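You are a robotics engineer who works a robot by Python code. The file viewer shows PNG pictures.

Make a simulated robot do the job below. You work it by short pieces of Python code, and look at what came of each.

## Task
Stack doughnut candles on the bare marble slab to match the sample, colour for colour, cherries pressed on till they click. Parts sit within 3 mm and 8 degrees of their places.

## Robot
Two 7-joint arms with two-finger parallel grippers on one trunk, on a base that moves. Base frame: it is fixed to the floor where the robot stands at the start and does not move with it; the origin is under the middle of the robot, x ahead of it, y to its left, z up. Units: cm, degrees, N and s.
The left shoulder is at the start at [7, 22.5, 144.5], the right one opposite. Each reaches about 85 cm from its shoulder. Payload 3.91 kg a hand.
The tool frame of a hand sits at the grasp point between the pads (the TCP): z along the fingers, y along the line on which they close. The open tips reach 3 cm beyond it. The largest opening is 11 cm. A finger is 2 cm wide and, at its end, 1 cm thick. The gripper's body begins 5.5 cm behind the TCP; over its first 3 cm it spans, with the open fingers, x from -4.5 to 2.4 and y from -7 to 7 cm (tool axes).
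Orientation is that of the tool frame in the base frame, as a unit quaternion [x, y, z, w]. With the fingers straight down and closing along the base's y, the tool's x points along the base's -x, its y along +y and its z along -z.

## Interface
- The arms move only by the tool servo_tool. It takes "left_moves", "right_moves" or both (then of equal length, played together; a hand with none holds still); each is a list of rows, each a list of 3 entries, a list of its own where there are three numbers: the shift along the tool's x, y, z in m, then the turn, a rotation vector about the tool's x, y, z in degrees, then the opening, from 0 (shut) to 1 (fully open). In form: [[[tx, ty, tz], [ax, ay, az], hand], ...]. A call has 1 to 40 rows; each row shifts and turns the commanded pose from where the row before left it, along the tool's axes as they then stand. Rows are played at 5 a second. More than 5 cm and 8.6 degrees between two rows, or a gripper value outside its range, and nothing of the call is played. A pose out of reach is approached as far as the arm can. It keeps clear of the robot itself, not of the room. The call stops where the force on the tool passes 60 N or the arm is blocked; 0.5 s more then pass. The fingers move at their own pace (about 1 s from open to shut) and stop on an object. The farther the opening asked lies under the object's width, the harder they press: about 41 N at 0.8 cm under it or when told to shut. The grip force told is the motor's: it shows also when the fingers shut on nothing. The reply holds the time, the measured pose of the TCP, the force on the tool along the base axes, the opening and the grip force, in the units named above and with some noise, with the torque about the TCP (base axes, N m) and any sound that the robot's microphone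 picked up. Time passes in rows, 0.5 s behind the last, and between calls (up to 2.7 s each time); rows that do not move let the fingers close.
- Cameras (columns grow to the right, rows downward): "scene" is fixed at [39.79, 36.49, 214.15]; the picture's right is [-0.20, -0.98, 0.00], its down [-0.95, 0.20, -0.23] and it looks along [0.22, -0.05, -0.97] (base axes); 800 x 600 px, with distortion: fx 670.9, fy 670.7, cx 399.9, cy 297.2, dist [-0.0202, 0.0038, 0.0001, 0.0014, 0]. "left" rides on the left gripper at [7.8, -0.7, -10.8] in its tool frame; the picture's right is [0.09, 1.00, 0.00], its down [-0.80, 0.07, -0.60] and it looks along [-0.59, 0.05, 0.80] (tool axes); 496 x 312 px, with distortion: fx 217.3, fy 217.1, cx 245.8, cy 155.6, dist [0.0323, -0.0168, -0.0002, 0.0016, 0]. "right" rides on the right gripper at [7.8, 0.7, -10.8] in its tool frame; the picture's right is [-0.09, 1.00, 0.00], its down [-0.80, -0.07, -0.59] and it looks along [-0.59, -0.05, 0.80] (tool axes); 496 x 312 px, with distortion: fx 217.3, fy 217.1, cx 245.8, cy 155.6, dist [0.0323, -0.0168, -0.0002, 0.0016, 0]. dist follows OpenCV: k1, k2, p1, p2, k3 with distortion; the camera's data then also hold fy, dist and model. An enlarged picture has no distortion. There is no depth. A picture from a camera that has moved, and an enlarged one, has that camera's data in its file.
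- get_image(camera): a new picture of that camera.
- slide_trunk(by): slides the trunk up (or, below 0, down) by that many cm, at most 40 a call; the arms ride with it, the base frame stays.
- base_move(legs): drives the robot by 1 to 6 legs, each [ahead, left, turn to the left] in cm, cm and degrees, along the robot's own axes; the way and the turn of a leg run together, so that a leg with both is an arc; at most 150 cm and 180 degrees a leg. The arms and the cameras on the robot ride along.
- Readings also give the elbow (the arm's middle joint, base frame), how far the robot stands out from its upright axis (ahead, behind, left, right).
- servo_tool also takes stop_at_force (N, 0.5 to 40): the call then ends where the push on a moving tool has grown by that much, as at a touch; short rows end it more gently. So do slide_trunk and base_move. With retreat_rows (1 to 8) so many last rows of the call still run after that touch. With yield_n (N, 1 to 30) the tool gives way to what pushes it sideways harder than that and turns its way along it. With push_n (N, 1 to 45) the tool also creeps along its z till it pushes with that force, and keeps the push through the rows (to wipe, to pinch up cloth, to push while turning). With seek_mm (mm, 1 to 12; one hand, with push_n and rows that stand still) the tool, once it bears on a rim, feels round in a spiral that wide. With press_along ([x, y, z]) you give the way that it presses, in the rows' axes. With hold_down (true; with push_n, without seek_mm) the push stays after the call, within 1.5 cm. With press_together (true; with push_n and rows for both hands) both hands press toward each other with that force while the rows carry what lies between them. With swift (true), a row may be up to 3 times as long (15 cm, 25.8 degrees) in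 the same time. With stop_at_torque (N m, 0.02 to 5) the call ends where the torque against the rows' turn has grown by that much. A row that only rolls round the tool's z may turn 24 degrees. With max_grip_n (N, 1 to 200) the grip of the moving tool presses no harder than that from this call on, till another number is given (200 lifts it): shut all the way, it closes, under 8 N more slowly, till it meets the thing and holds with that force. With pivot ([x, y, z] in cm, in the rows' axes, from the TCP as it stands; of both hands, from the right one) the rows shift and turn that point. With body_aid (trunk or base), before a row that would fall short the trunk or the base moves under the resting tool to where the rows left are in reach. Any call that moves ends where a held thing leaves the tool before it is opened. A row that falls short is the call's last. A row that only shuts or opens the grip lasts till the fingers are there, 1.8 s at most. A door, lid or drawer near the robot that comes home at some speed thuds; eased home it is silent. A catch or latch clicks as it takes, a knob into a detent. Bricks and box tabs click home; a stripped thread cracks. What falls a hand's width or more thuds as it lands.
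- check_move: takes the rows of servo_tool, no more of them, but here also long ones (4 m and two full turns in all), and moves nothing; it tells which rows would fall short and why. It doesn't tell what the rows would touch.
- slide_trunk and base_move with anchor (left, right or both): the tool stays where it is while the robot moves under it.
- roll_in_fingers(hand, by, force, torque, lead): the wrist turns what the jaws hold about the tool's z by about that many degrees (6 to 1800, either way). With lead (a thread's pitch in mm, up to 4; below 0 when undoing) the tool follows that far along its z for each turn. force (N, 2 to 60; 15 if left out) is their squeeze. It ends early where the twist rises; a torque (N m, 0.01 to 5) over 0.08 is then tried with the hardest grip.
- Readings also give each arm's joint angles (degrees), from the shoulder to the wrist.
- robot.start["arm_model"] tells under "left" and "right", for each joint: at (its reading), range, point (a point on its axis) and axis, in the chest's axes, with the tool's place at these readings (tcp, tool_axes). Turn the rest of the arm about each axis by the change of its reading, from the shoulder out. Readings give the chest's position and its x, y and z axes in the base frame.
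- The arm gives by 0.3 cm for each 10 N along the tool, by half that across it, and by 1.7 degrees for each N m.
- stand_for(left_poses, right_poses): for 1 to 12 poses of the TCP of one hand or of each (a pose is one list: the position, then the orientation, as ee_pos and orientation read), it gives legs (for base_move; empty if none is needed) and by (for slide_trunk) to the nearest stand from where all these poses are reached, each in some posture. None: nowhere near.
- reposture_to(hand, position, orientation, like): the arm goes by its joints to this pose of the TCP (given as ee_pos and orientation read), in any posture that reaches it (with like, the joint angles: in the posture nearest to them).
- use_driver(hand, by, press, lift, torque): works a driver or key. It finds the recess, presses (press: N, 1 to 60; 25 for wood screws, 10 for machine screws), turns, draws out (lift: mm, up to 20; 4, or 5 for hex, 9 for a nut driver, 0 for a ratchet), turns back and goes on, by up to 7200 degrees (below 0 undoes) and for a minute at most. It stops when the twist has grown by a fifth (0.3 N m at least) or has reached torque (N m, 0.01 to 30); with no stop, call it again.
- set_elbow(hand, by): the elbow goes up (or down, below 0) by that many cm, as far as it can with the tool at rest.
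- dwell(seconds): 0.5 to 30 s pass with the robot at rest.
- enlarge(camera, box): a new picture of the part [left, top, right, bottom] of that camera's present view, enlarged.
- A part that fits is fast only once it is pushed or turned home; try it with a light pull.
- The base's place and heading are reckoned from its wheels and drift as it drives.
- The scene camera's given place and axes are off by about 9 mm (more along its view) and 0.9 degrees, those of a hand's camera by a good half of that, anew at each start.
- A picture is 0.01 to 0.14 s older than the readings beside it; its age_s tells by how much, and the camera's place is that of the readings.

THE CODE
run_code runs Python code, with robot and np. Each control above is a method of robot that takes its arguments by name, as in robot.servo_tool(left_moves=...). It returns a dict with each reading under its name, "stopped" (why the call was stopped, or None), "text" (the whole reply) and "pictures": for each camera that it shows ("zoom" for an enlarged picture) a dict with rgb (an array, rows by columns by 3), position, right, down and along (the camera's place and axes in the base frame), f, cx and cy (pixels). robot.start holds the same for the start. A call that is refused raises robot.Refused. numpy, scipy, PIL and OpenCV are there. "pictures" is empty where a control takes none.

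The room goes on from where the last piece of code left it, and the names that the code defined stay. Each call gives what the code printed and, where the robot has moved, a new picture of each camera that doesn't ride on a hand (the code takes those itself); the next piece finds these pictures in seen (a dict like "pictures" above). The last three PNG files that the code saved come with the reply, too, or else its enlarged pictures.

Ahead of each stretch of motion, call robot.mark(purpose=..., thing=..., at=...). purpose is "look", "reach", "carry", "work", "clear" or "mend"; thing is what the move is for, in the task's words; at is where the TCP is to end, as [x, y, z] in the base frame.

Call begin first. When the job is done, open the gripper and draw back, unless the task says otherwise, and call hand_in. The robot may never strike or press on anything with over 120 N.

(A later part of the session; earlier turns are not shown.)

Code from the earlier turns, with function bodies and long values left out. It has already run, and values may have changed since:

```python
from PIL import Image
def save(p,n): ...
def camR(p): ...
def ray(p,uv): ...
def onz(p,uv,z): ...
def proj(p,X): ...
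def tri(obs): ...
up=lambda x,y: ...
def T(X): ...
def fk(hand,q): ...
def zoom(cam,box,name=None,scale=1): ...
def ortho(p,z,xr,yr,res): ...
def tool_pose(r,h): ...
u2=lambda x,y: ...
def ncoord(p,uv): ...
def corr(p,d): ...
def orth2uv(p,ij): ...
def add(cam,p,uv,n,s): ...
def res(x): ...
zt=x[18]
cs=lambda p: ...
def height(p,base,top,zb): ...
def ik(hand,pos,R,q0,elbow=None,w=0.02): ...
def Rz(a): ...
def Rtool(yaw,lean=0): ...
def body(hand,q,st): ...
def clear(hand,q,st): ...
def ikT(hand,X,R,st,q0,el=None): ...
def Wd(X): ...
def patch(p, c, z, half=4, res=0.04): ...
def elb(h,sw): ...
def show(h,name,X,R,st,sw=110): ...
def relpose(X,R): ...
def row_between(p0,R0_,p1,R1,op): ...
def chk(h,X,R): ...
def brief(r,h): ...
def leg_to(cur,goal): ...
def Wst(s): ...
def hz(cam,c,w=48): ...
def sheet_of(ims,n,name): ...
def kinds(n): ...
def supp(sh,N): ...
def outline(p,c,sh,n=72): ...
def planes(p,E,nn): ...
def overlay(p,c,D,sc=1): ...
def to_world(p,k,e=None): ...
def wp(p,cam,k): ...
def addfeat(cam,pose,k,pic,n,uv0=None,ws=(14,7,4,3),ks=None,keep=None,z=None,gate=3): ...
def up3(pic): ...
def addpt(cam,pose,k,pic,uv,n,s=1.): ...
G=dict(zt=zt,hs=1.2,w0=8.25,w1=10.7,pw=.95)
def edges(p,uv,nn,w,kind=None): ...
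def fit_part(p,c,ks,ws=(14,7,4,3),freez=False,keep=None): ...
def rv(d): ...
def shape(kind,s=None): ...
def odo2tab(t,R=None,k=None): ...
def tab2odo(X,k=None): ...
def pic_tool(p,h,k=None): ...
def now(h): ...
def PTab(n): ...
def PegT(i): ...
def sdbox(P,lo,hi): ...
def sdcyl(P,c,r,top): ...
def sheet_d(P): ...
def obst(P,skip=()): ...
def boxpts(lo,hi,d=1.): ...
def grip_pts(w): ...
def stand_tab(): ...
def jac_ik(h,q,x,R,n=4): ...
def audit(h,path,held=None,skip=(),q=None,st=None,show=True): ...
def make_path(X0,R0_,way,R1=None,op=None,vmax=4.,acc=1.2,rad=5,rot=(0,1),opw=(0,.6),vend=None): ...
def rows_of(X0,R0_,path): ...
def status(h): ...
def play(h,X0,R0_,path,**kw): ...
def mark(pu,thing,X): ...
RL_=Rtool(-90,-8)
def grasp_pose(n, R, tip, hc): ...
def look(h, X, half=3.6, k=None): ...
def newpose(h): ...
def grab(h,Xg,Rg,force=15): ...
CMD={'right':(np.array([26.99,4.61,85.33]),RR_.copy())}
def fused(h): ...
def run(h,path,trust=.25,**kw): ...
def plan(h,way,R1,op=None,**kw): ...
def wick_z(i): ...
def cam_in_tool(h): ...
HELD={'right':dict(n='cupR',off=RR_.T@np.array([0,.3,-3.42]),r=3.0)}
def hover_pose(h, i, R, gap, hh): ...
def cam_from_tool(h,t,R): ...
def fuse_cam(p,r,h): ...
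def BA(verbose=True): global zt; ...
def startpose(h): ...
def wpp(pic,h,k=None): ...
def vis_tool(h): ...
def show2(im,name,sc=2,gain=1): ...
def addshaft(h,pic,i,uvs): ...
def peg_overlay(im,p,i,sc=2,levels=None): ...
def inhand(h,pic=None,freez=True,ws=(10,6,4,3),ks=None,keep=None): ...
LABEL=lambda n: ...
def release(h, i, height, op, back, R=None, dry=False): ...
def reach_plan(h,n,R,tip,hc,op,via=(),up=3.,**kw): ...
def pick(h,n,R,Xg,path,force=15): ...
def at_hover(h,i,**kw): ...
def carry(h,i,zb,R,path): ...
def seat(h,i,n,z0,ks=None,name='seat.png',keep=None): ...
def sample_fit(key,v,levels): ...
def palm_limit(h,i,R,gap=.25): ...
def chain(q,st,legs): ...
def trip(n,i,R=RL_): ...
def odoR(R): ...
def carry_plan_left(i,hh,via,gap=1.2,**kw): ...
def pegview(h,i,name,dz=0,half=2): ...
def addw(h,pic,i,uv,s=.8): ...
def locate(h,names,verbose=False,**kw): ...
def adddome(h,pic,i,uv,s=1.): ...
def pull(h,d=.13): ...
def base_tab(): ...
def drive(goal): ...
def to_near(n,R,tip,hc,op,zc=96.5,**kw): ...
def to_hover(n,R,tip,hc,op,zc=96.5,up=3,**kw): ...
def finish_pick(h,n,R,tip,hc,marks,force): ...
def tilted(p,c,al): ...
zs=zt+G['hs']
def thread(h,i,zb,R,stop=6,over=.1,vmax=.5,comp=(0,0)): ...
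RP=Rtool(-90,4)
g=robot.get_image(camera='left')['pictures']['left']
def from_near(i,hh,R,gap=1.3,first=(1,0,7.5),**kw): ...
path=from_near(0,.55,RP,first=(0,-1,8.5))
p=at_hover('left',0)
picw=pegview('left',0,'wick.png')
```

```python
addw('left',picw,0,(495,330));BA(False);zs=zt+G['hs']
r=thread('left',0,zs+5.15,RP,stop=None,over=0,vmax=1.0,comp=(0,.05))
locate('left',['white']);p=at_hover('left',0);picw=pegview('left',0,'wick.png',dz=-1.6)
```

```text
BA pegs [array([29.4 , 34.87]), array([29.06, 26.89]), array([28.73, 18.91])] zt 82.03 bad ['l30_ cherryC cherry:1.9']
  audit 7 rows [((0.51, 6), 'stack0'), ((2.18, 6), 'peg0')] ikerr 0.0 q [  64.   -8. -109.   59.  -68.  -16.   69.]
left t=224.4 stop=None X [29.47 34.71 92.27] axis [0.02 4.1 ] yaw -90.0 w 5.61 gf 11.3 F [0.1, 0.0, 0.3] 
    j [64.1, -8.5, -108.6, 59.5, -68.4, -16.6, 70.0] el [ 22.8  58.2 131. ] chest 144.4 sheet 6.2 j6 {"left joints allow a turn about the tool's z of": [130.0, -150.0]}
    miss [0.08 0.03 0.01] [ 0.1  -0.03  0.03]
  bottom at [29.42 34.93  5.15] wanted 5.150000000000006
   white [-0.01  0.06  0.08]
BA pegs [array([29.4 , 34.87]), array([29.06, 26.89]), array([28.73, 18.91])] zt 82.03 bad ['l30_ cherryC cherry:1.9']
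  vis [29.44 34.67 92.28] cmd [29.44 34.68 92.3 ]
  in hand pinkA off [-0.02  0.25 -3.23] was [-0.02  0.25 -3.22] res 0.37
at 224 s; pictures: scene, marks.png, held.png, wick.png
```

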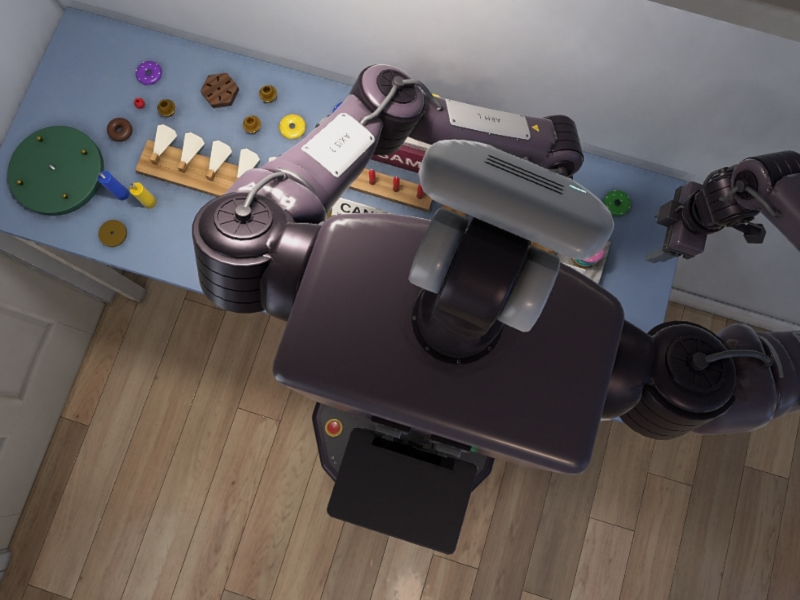

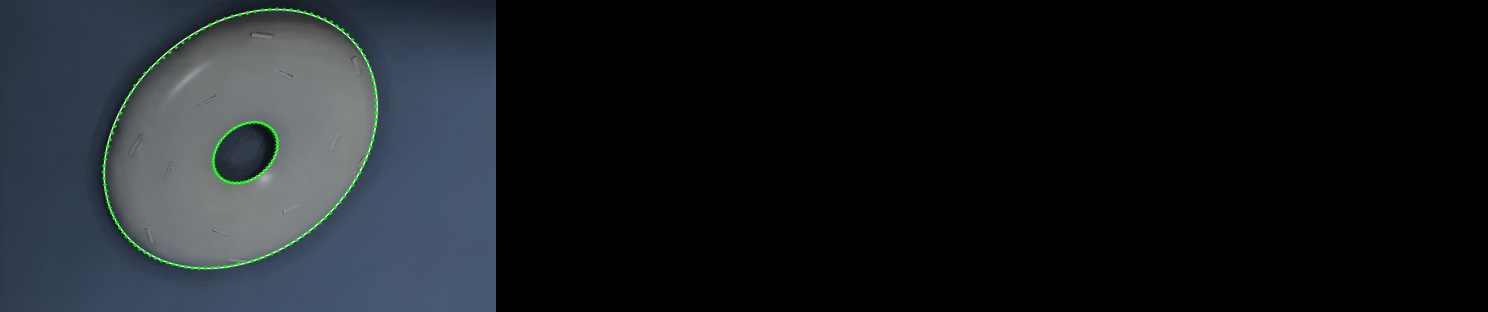

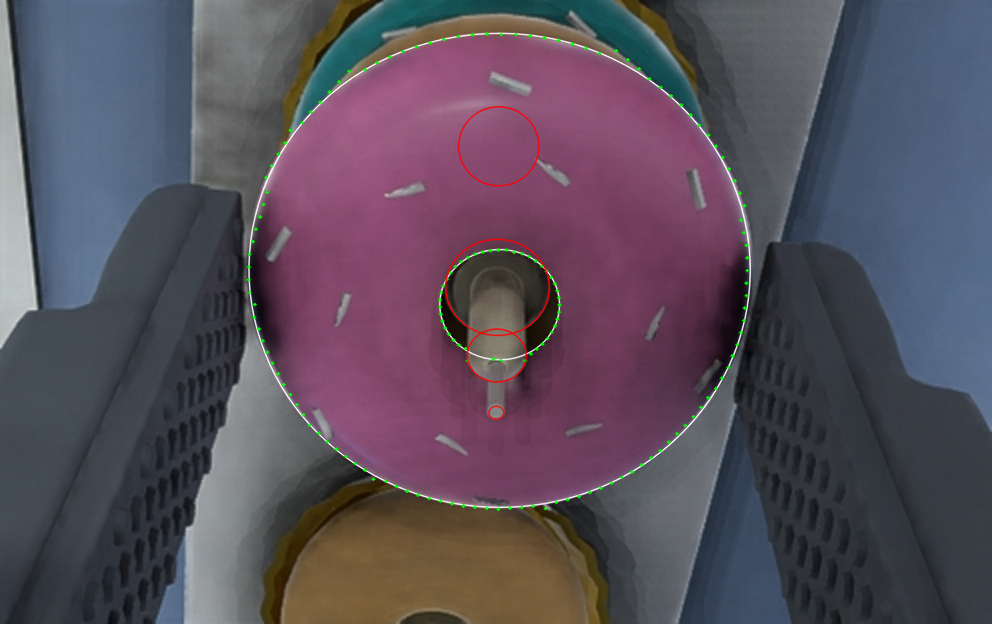

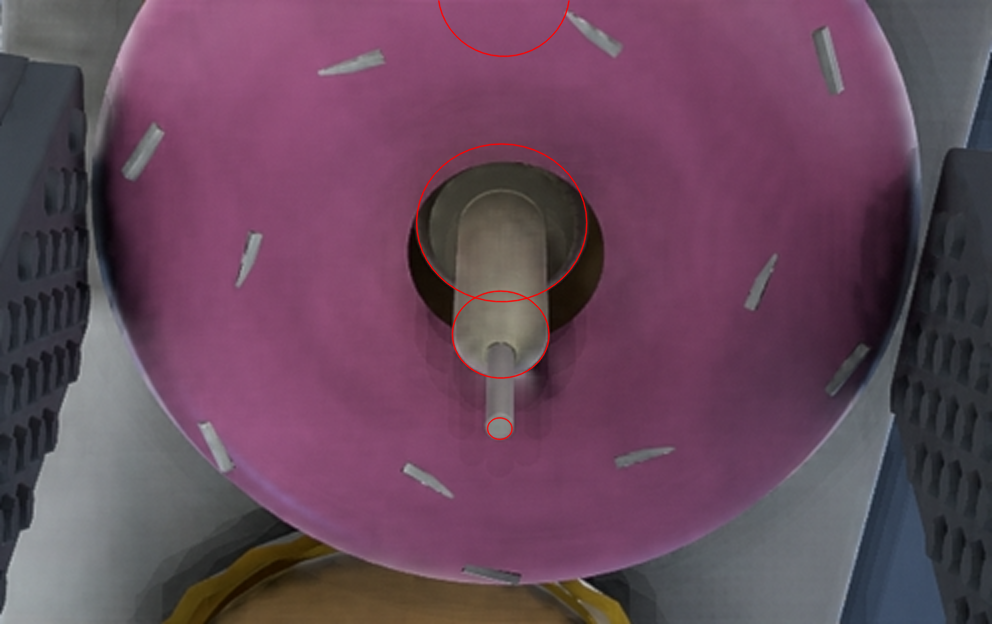

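```python
def finish(h,i,zb,R,stop=4,over=.03,comp=(0,0)):
    CMD[h]=(vis_tool(h)[0],CMD[h][1]);o=R@HELD[h]['off'];c=CMD[h][0]+o
    path=plan(h,[np.r_[PegT(i)+comp,c[2]-.2]-o,np.r_[PegT(i)+comp,zb-over]-o],R,rad=.1,vmax=.4,acc=.4,vend=.4)
    r=run(h,path,**({'stop_at_force':stop} if stop else {}));print('  bottom at',CMD[h][0]+o-[0,0,zs],'wanted',zb-zs)
    startpose(h);pic=look(h,CMD[h][0]+o+[0,0,.6],3.6);show2(pic['rgb'],'seat.png');return r
r=finish('left',0,zs+4.35,RP,comp=(0,.01))
```

```text
left t=225.4 stop=None X [29.25 34.52 91.28] axis [0.05 4.05] yaw -89.9 w 5.61 gf 10.3 F [0.8, -0.5, -0.6] 
    j [63.2, -9.0, -109.2, 57.8, -67.3, -16.6, 69.1] el [ 22.8  57.6 130.4] chest 144.4 sheet 5.9 j6 {"left joints allow a turn about the tool's z of": [130.0, -150.0]}
    miss [-0.15 -0.03 -0.15] [-0.   -0.07  0.11]
  bottom at [29.37 34.88  4.28] wanted 4.349999999999994
at 225 s; pictures: scene, seat.png
```

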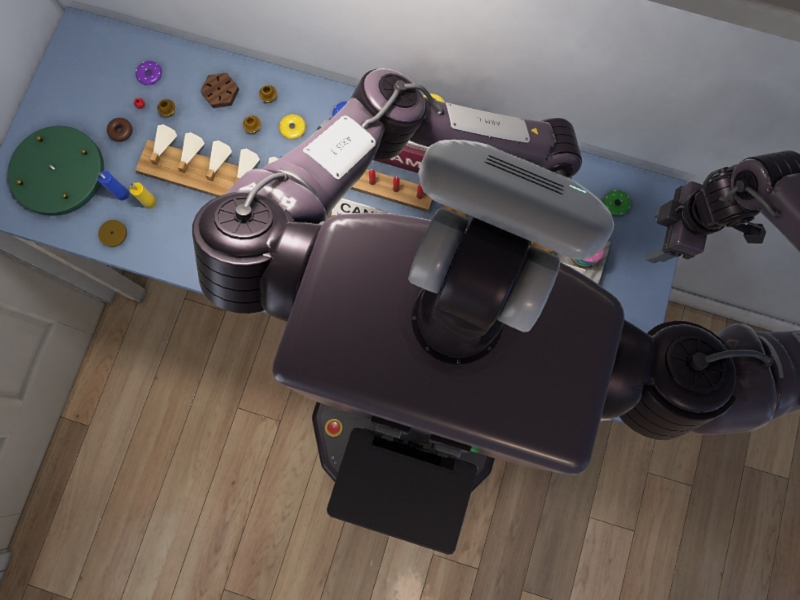

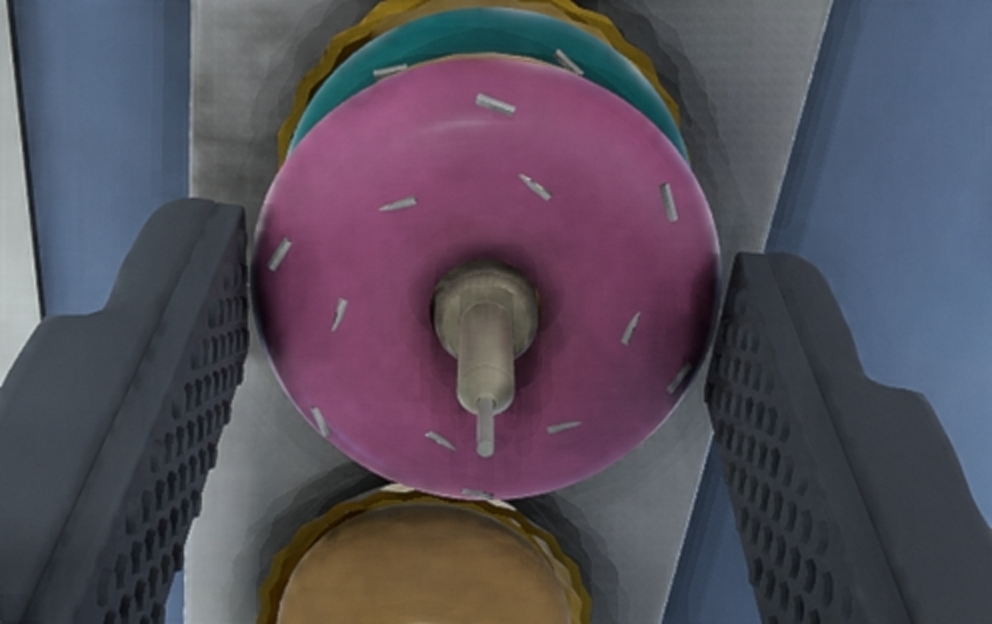

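```python
r=release('left',0,5.3,7.2,[[0,.3,3],[0,4,4.5]])
startpose('left');p=seat('left',0,'pinkA',4.35)
Xg,path=to_hover('cherryB',RL_,.28,.85,4.4,up=3.)
```

```text
audit 6 rows [((0.58, 0), 'stack0'), ((2.78, 5), 'box'), ((2.98, 0), 'peg0'), ((3.41, 0), 'peg1')] ikerr 0.0 q [  68.    2. -106.   74.  -72.  -18.   73.]
left t=227.4 stop=None X [29.29 38.56 95.81] axis [0.04 4.06] yaw -89.9 w 7.17 gf 0.0 F [-0.1, 0.4, 0.1] 
    j [68.6, 1.3, -106.3, 74.7, -72.1, -17.6, 74.7] el [ 24.4  63.7 132.8] chest 144.4 sheet 4.3 palm {"left joints allow a turn about the tool's z of": [270.0, -110.0]}
    miss [-0.13  0.02 -0.07] [ 0.09 -0.02  0.05]
  seat pinkA [-0.03  0.05  4.33]
  audit 19 rows [((0.15, 18), 'table'), ((1.1, 17), 'cherryB'), ((1.62, 17), 'blades'), ((2.51, 1), 'box'), ((3.26, 11), 'bl82.6')] ikerr 0.0 q [  57.   74. -128.   92.  -18.   -2.   14.]
every row is in reach
at 227 s; pictures: scene, seat.png
```

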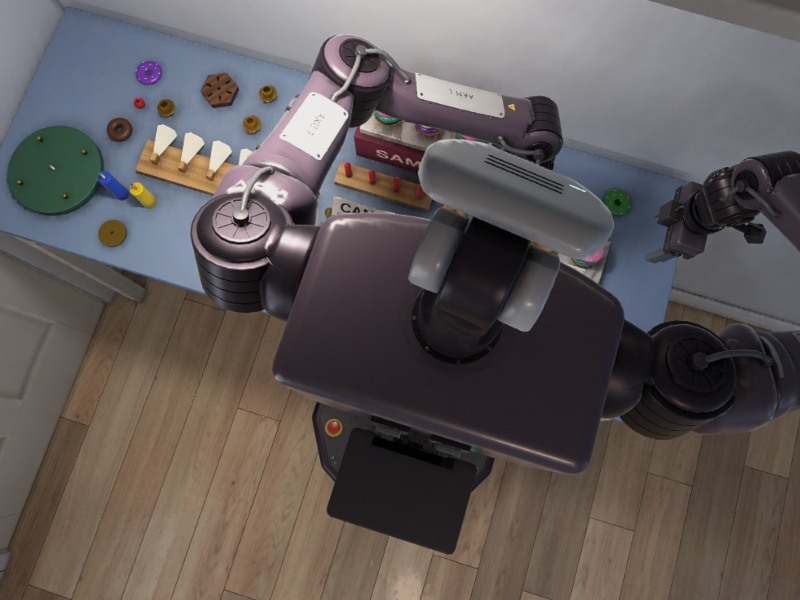

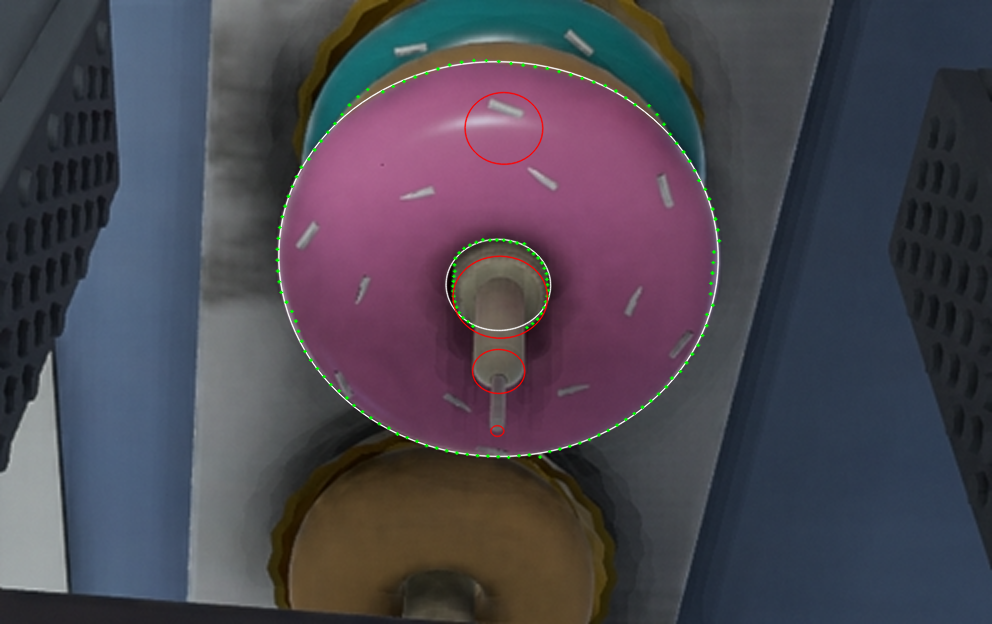

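```python
mark('reach',LABEL('cherryB'),Xg);r=run('left',path)
locate('left',['cherryB'])
g=robot.get_image(camera='left')['pictures']['left'];show2(g['rgb'],'wide.png');print(PTab('cherryB'),kinds('cherryB'))
```

```text
left t=231.8 stop=None X [13.26 83.42 88.19] axis [ 0.15 -7.96] yaw -90.3 w 4.46 gf 0.2 F [0.0, -0.3, -0.2] 
    j [57.1, 80.5, -122.4, 98.4, -23.7, -4.9, 11.3] el [  1.5  93.8 140.1] chest 144.5 sheet 15.8 j7 {"left joints allow a turn about the tool's z of": [180.0, -160.0]}
    miss [ 0.07  0.1  -0.03] [-0.08 -0.15 -0.23]
   cherryB [-0.02  0.   -0.21]
BA pegs [array([29.4 , 34.87]), array([29.06, 26.89]), array([28.73, 18.91])] zt 82.03 bad ['l30_ cherryC cherry:1.9']
  vis [13.28 83.38 88.32] cmd [13.19 83.38 88.27]
[13.17 83.03] ['cherry', 'khole']
at 232 s; pictures: scene, marks.png, wide.png
```

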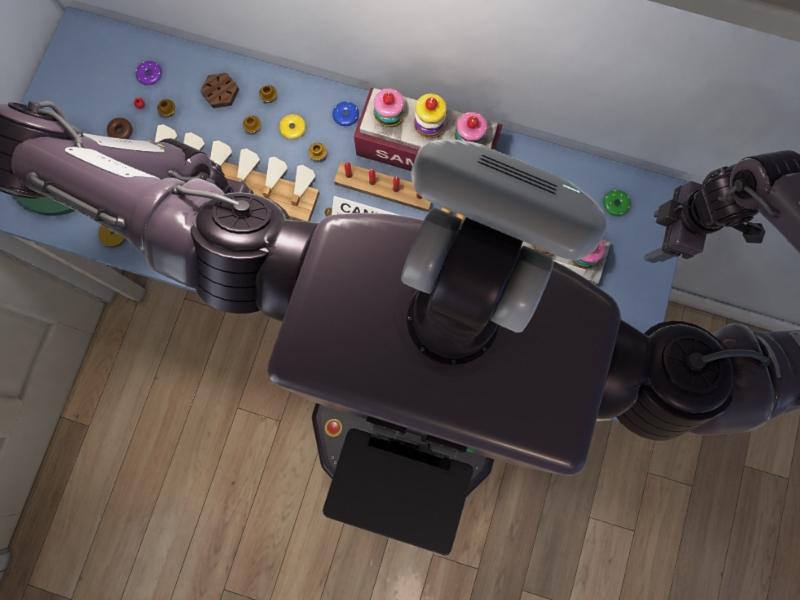

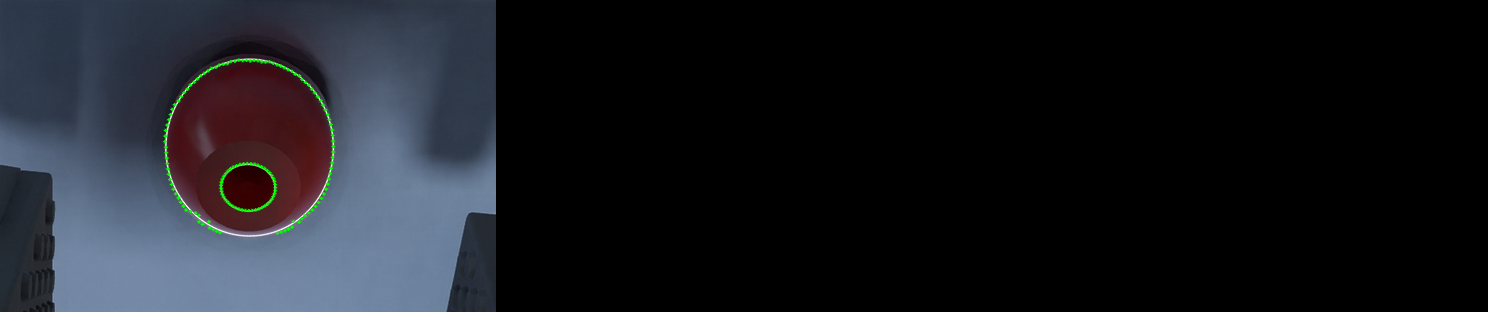

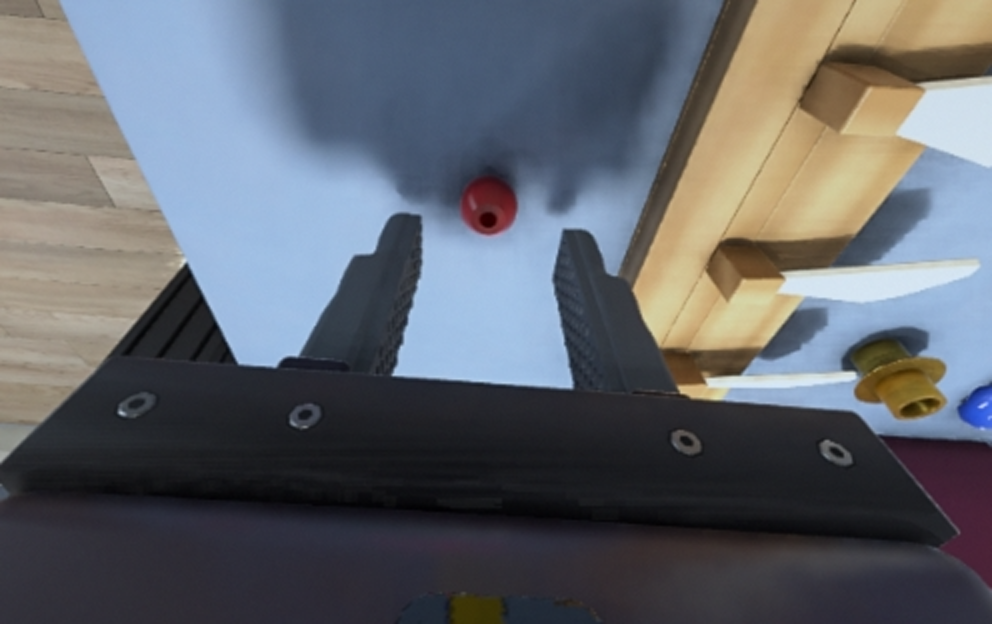

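```python
def down_pick(h,n,R,tip,hc,force):
    CMD[h]=(vis_tool(h)[0],CMD[h][1]);Xg=grasp_pose(n,R,tip,hc)
    path=plan(h,[Xg+[0,0,1.8],Xg],R,acc=.9,vend=.6,rad=1);audit(h,path);return pick(h,n,R,Xg,path,force=force)
r=down_pick('left','cherryB',RL_,.28,.85,200)
off,im,p=inhand('left',freez=False,ks=['khole']);HELD['left']['off']=off;Image.fromarray(im).save('held.png')
path=from_near(0,None,RL_,gap=1.5,first=(0,0,8))
```

```text
audit 4 rows [((0.15, 3), 'table'), ((1.1, 1), 'cherryB'), ((1.62, 1), 'blades')] ikerr 0.0 q [  53.   74. -124.   92.  -19.   -3.   13.]
left t=234.1 stop=None X [13.34 83.33 85.17] axis [-0.04 -8.1 ] yaw -90.1 w 1.96 gf 41.3 F [0.3, 1.2, 3.0] 
    j [53.0, 74.7, -122.8, 92.4, -19.4, -3.5, 12.9] el [  3.8  93.1 137.9] chest 144.5 sheet 15.7 j7 {"left joints allow a turn about the tool's z of": [190.0, -160.0]}
    miss [ 0.09 -0.04 -0.1 ] [-0.1   0.06 -0.1 ]
  in hand cherryB off [-0.01 -0.57 -3.64] was [-0.   -0.34 -3.25] res 0.83
  in hand cherryB off [-0.02 -0.59 -3.64] was [-0.01 -0.57 -3.64] res 0.85
  audit 17 rows [((0.96, 0), 'table'), ((1.5, 16), 'part-peg0'), ((2.31, 16), 'peg0'), ((2.71, 0), 'blades'), ((3.43, 7), 'part-candles')] ikerr 0.0 q [  67.    7. -102.   79.  -63.  -17.   69.]
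every row is in reach
at 234 s; pictures: scene, held.png
```

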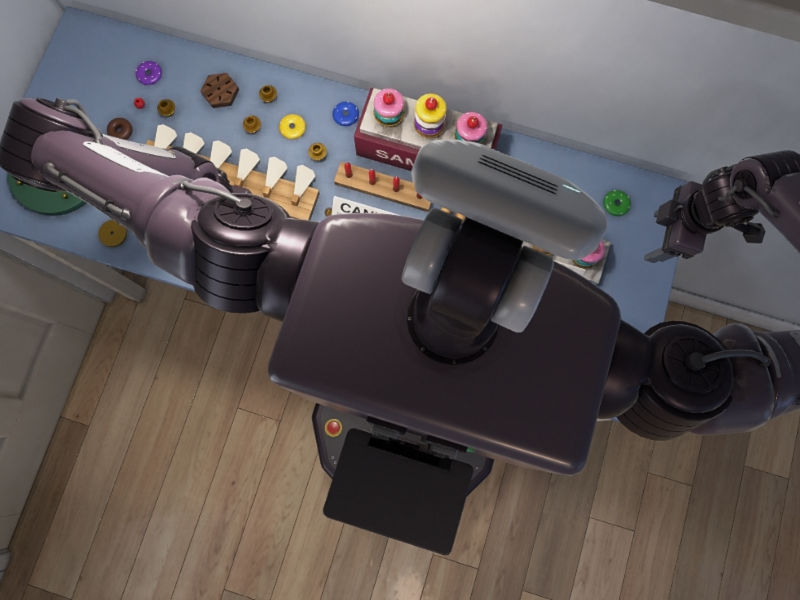

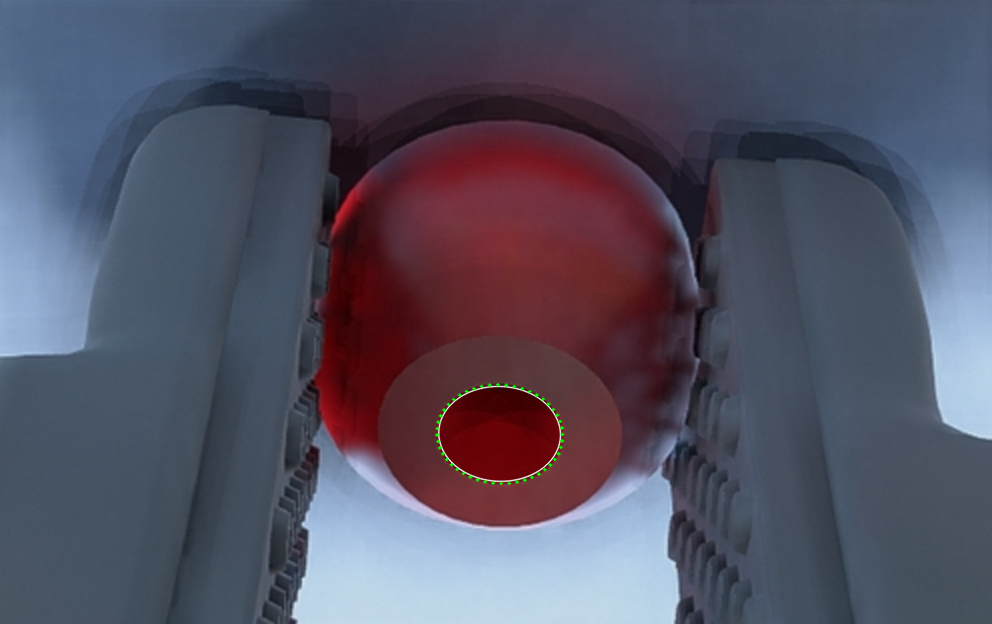

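```python
X,R=vis_tool('left');print(X,fused('left')[0])
HELD['left']['off']=R.T@np.array([0,-.33,-3.21])
off,im,p=inhand('left',freez=False,ks=['khole']);HELD['left']['off']=off;Image.fromarray(im).save('held.png')
path=from_near(0,None,RL_,gap=1.5,first=(0,0,8))
```

```text
[13.26 83.33 85.18] [13.26 83.33 85.18]
  in hand cherryB off [-0.04 -0.24 -3.21] was [-0.   -0.33 -3.21] res 0.11
  audit 17 rows [((0.96, 0), 'table'), ((1.5, 16), 'part-peg0'), ((1.9, 16), 'peg0'), ((2.71, 0), 'blades')] ikerr 0.0 q [  66.    6. -102.   78.  -62.  -17.   68.]
every row is in reach
at 234 s; pictures: scene, held.png
```

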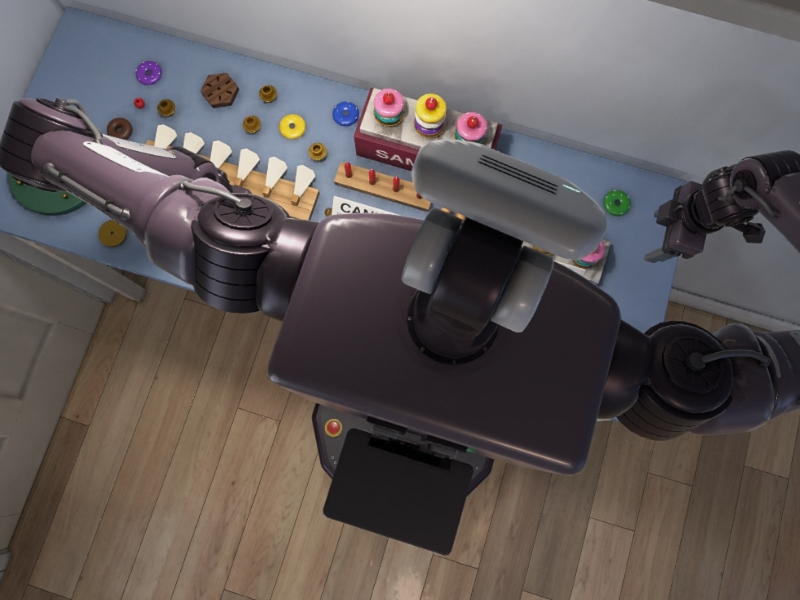

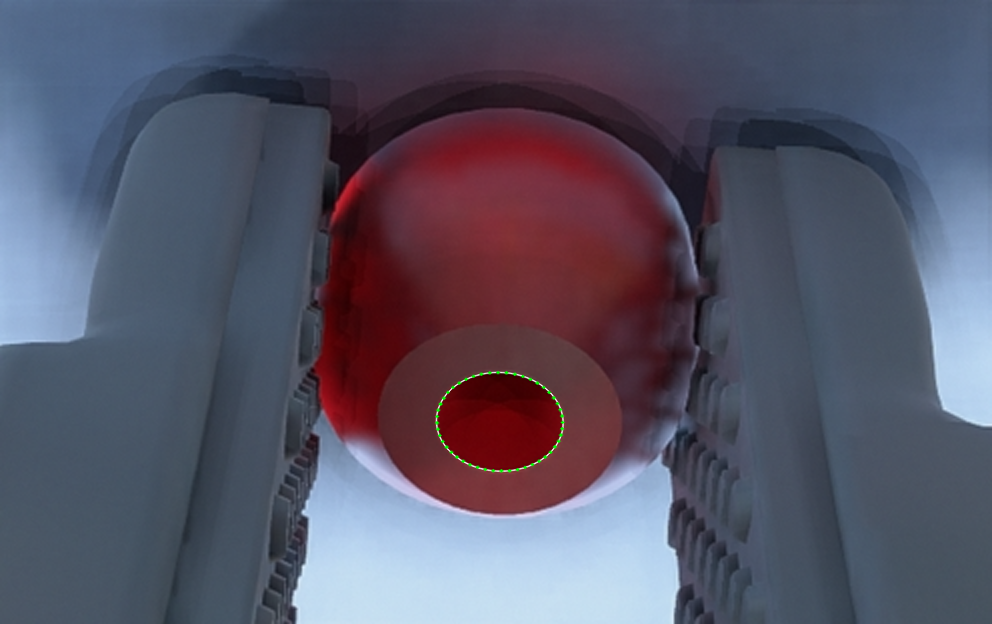

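```python
r=carry('left',0,zs+5.25,RL_,path)
locate('left',['white']);p=at_hover('left',0,freez=False,ks=['khole']);picw=pegview('left',0,'wick.png',dz=-.5)
```

```text
left t=238.7 stop=None X [29.55 34.88 96.6 ] axis [ 0.   -8.02] yaw -90.1 w 1.96 gf 41.1 F [-0.1, 0.4, 0.1] 
    j [66.0, 6.2, -101.2, 78.9, -63.4, -18.2, 68.9] el [ 23.8  66.  131.6] chest 144.3 sheet 4.2 palm {"left joints allow a turn about the tool's z of": [270.0, -150.0]}
    miss [ 0.01 -0.15 -0.02] [-0.05  0.04 -0.1 ]
   white [ 0.01 -0.09  0.05]
BA pegs [array([29.4 , 34.87]), array([29.06, 26.89]), array([28.73, 18.91])] zt 82.03 bad ['l30_ cherryC cherry:1.9']
  vis [29.51 34.99 96.63] cmd [29.44 35.07 96.64]
  in hand cherryB off [-0.04 -0.24 -3.21] was [-0.04 -0.24 -3.21] res 0.13
at 239 s; pictures: scene, marks.png, held.png, wick.png
```

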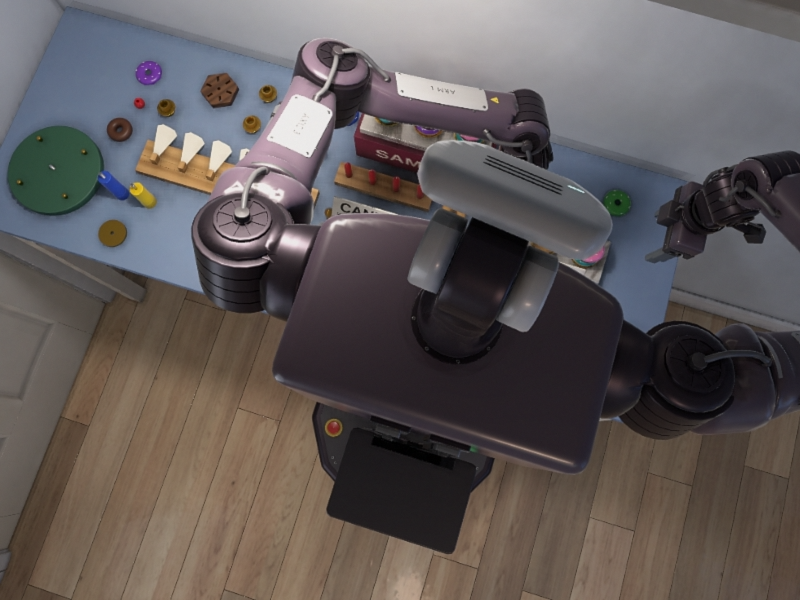

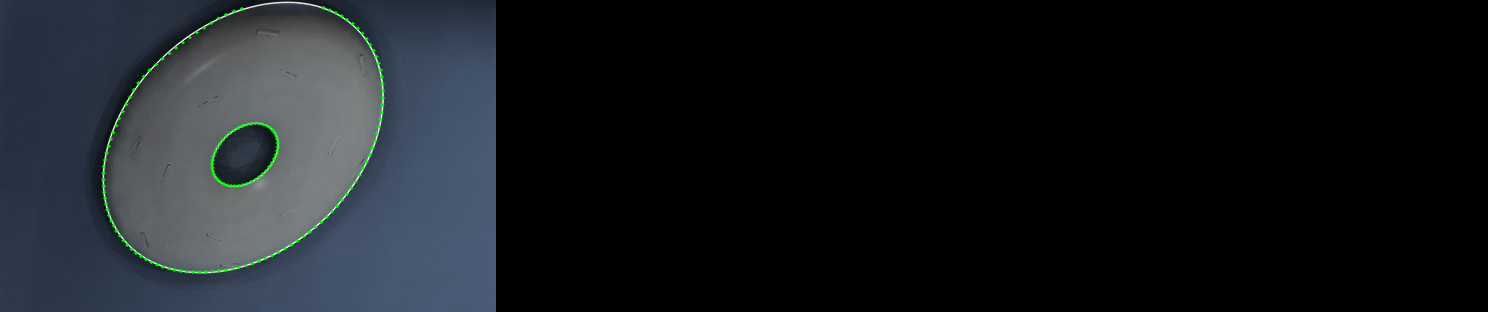

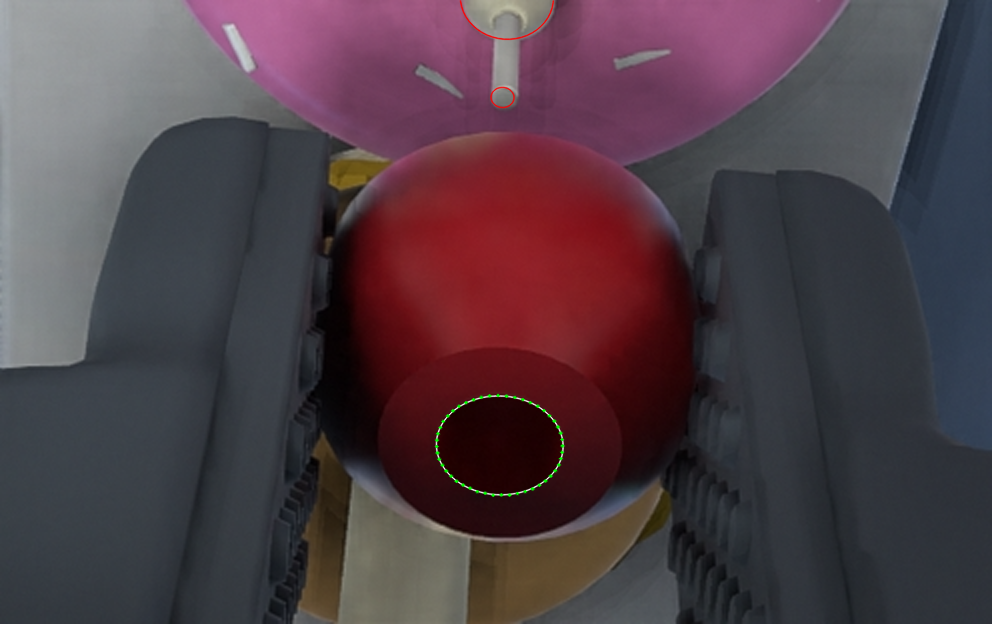

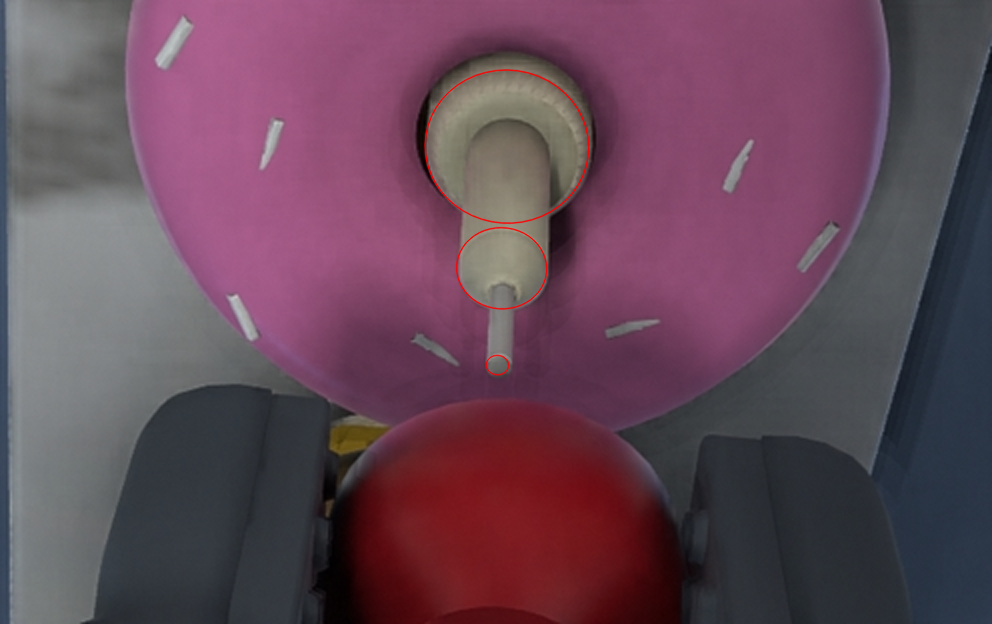

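```python
addw('left',picw,0,(500,365));BA(False);zs=zt+G['hs']
mark('work','cherry: press on the left peg till it clicks',np.r_[PegT(0),zs+5.25]-RL_@HELD['left']['off'])
r=thread('left',0,zs+5.25,RL_,stop=8,over=.22,vmax=.45,comp=(0,.01));print(r['text'])
```

```text
BA pegs [array([29.4 , 34.87]), array([29.06, 26.89]), array([28.73, 18.91])] zt 82.03 bad ['l30_ cherryC cherry:1.9']
  audit 11 rows [((-0.16, 10), 'stack0'), ((0.48, 10), 'peg0')] ikerr 0.0 q [  62.    4. -105.   71.  -57.  -18.   63.]
left t=241.9 stop=stopped in row 11 (left hand): the force on the tool changed by as much as was asked; the commanded pose now lies on the row's line, as far along as the tool got X [29.44 35.03 92.49] axis [-0.22 -7.97] yaw -90.2 w 1.96 gf 40.9 F [-0.8, 1.2, -0.5] 
    j [62.2, 4.5, -103.7, 72.3, -58.3, -18.2, 63.8] el [ 22.9  64.9 129.5] chest 144.3 sheet 5.9 j6 {"left joints allow a turn about the tool's z of": [270.0, -210.0], 'heard': 'snap', 'stopped in row 11 (left hand)': "the force on the tool changed by as much as was asked; the commanded pose now lies on the row's line, as far along as the tool got"}
    miss [0.01 0.05 0.34] [-0.05  0.22 -0.25]
  bottom at [29.41 34.93  5.37] wanted 5.25
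clock: 241.9
left_ee_pos: [74.92, 7.12, 92.54]
left_orientation: [0.86, 0.506, -0.062, 0.034]
left_force: [-0.8, 1.2, -0.5]
left_moment: [0.03, 0.09, -0.03]
left_width: 1.96
left_gripper_force: 40.9
left_joint angles: [62.2, 4.5, -103.7, 72.3, -58.3, -18.2, 63.8]
left_elbow: [83.42, 36.24, 129.49]
right_ee_pos: [63.59, -15.54, 101.37]
right_orientation: [-0.51, 0.857, 0.037, 0.059]
right_force: [0.7, 0.8, -0.3]
right_moment: [0.03, 0.0, -0.02]
right_width: 7.22
right_gripper_force: 0.1
right_joint angles: [76.4, 68.4, -105.5, 102.1, -59.2, -3.8, 30.8]
right_elbow: [36.35, -20.49, 140.81]
left joints allow a turn about the tool's z of: [270.0, -210.0]
trunk travel left (down, up): [-93.8, 0.2]
robot x, y, heading: [43.35, 32.39, -29.0]
stands out: [48.0, 26.5, 29.8, 57.0]
chest position: [43.65, 31.78, 144.33]
chest axes: [[0.8751, -0.4838, -0.0036], [0.4839, 0.8751, 0.0018], [0.0023, -0.0033, 1.0]]
heard: snap
stopped in row 11 (left hand): the force on the tool changed by as much as was asked; the commanded pose now lies on the row's line, as far along as the tool got
at 242 s; pictures: scene, seat.png
```

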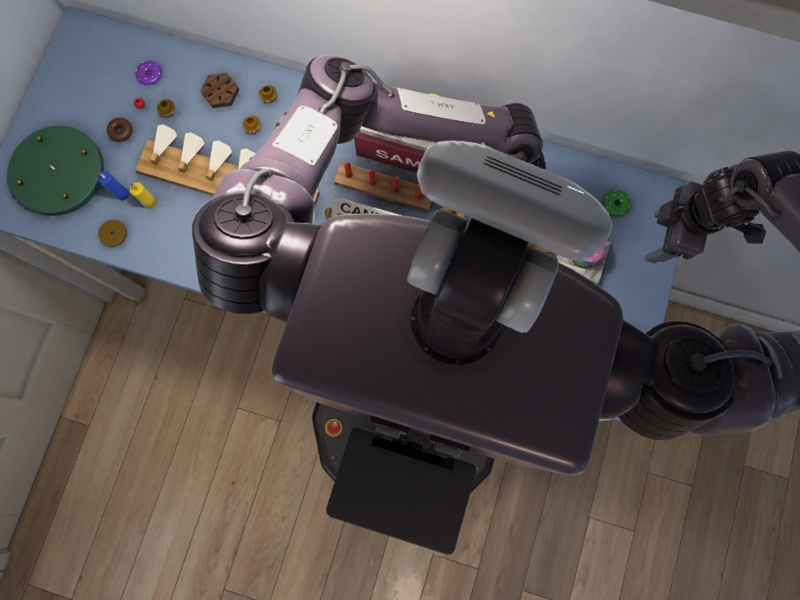

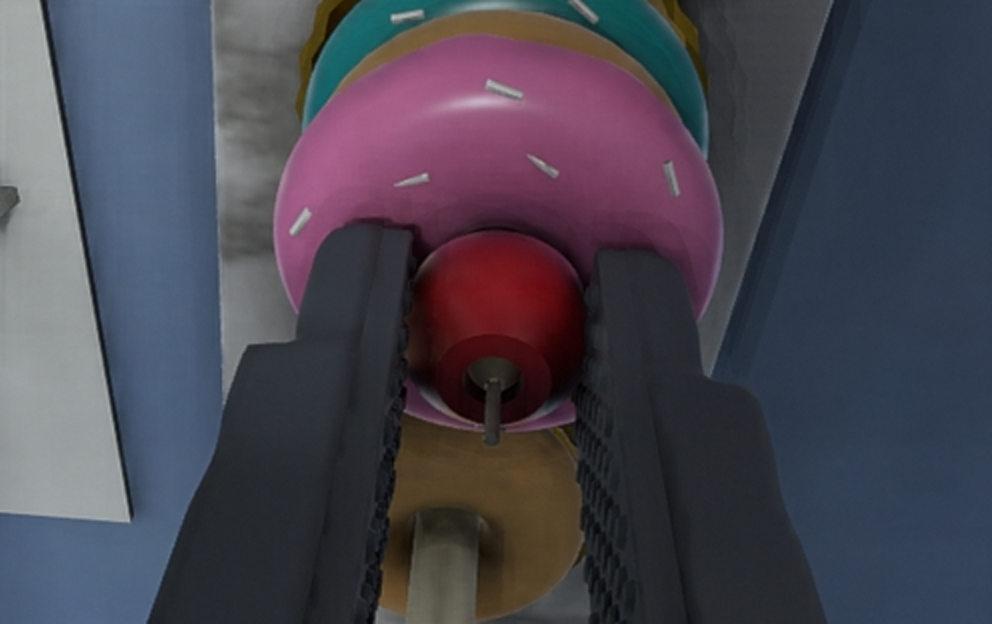

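```python
r=pull('left',.05);print(r.get('heard'),r['left_force'])
```

```text
left t=242.5 stop=None X [29.44 35.04 92.49] axis [-0.15 -8.05] yaw -90.2 w 1.96 gf 41.0 F [-0.1, -1.6, -1.1] 
    j [62.1, 4.7, -103.7, 72.7, -58.2, -18.4, 63.9] el [ 23.2  64.9 129.6] chest 144.3 sheet 5.8 j6 {'left_mean force': [-0.7, -0.55, -0.68], 'right_mean force': [-0.23, -0.25, -0.11], "left joints allow a turn about the tool's z of": [270.0, -210.0]}
    miss [-0.    0.   -0.05] [-0.07 -0.08  0.03]
None [-0.1, -1.6, -1.1]
at 243 s; pictures: scene, seat.png
```

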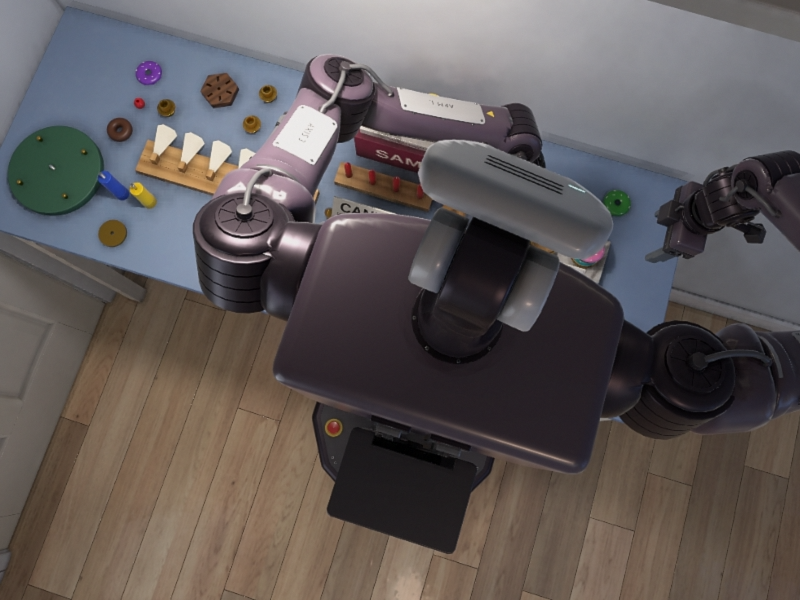

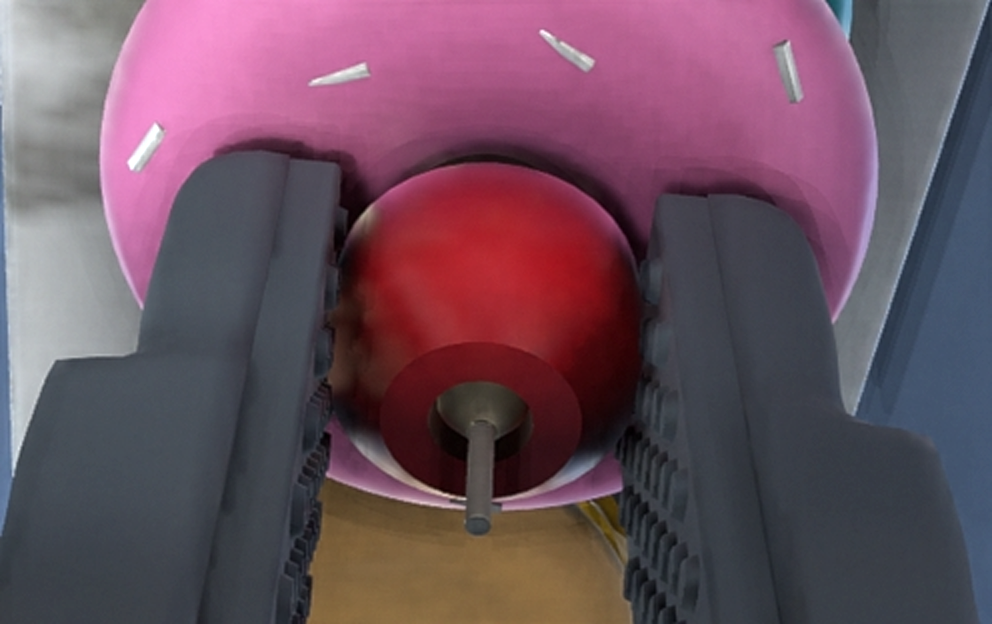

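```python
r=pull('left',.04);print(r.get('heard'),r['left_force'])
```

```text
left t=243.2 stop=None X [29.41 35.21 92.54] axis [-0.2  -8.16] yaw -90.2 w 1.95 gf 40.8 F [0.9, -2.2, -1.2] 
    j [62.1, 4.8, -103.7, 72.8, -58.1, -18.4, 63.9] el [ 23.2  64.9 129.6] chest 144.3 sheet 5.9 j6 {'left_mean force': [0.36, -2.19, -0.86], 'right_mean force': [0.12, -0.32, -0.06], "left joints allow a turn about the tool's z of": [270.0, -210.0]}
    miss [-0.02  0.1  -0.06] [-0.12 -0.05  0.05]
None [0.9, -2.2, -1.2]
at 243 s; pictures: scene, seat.png
```

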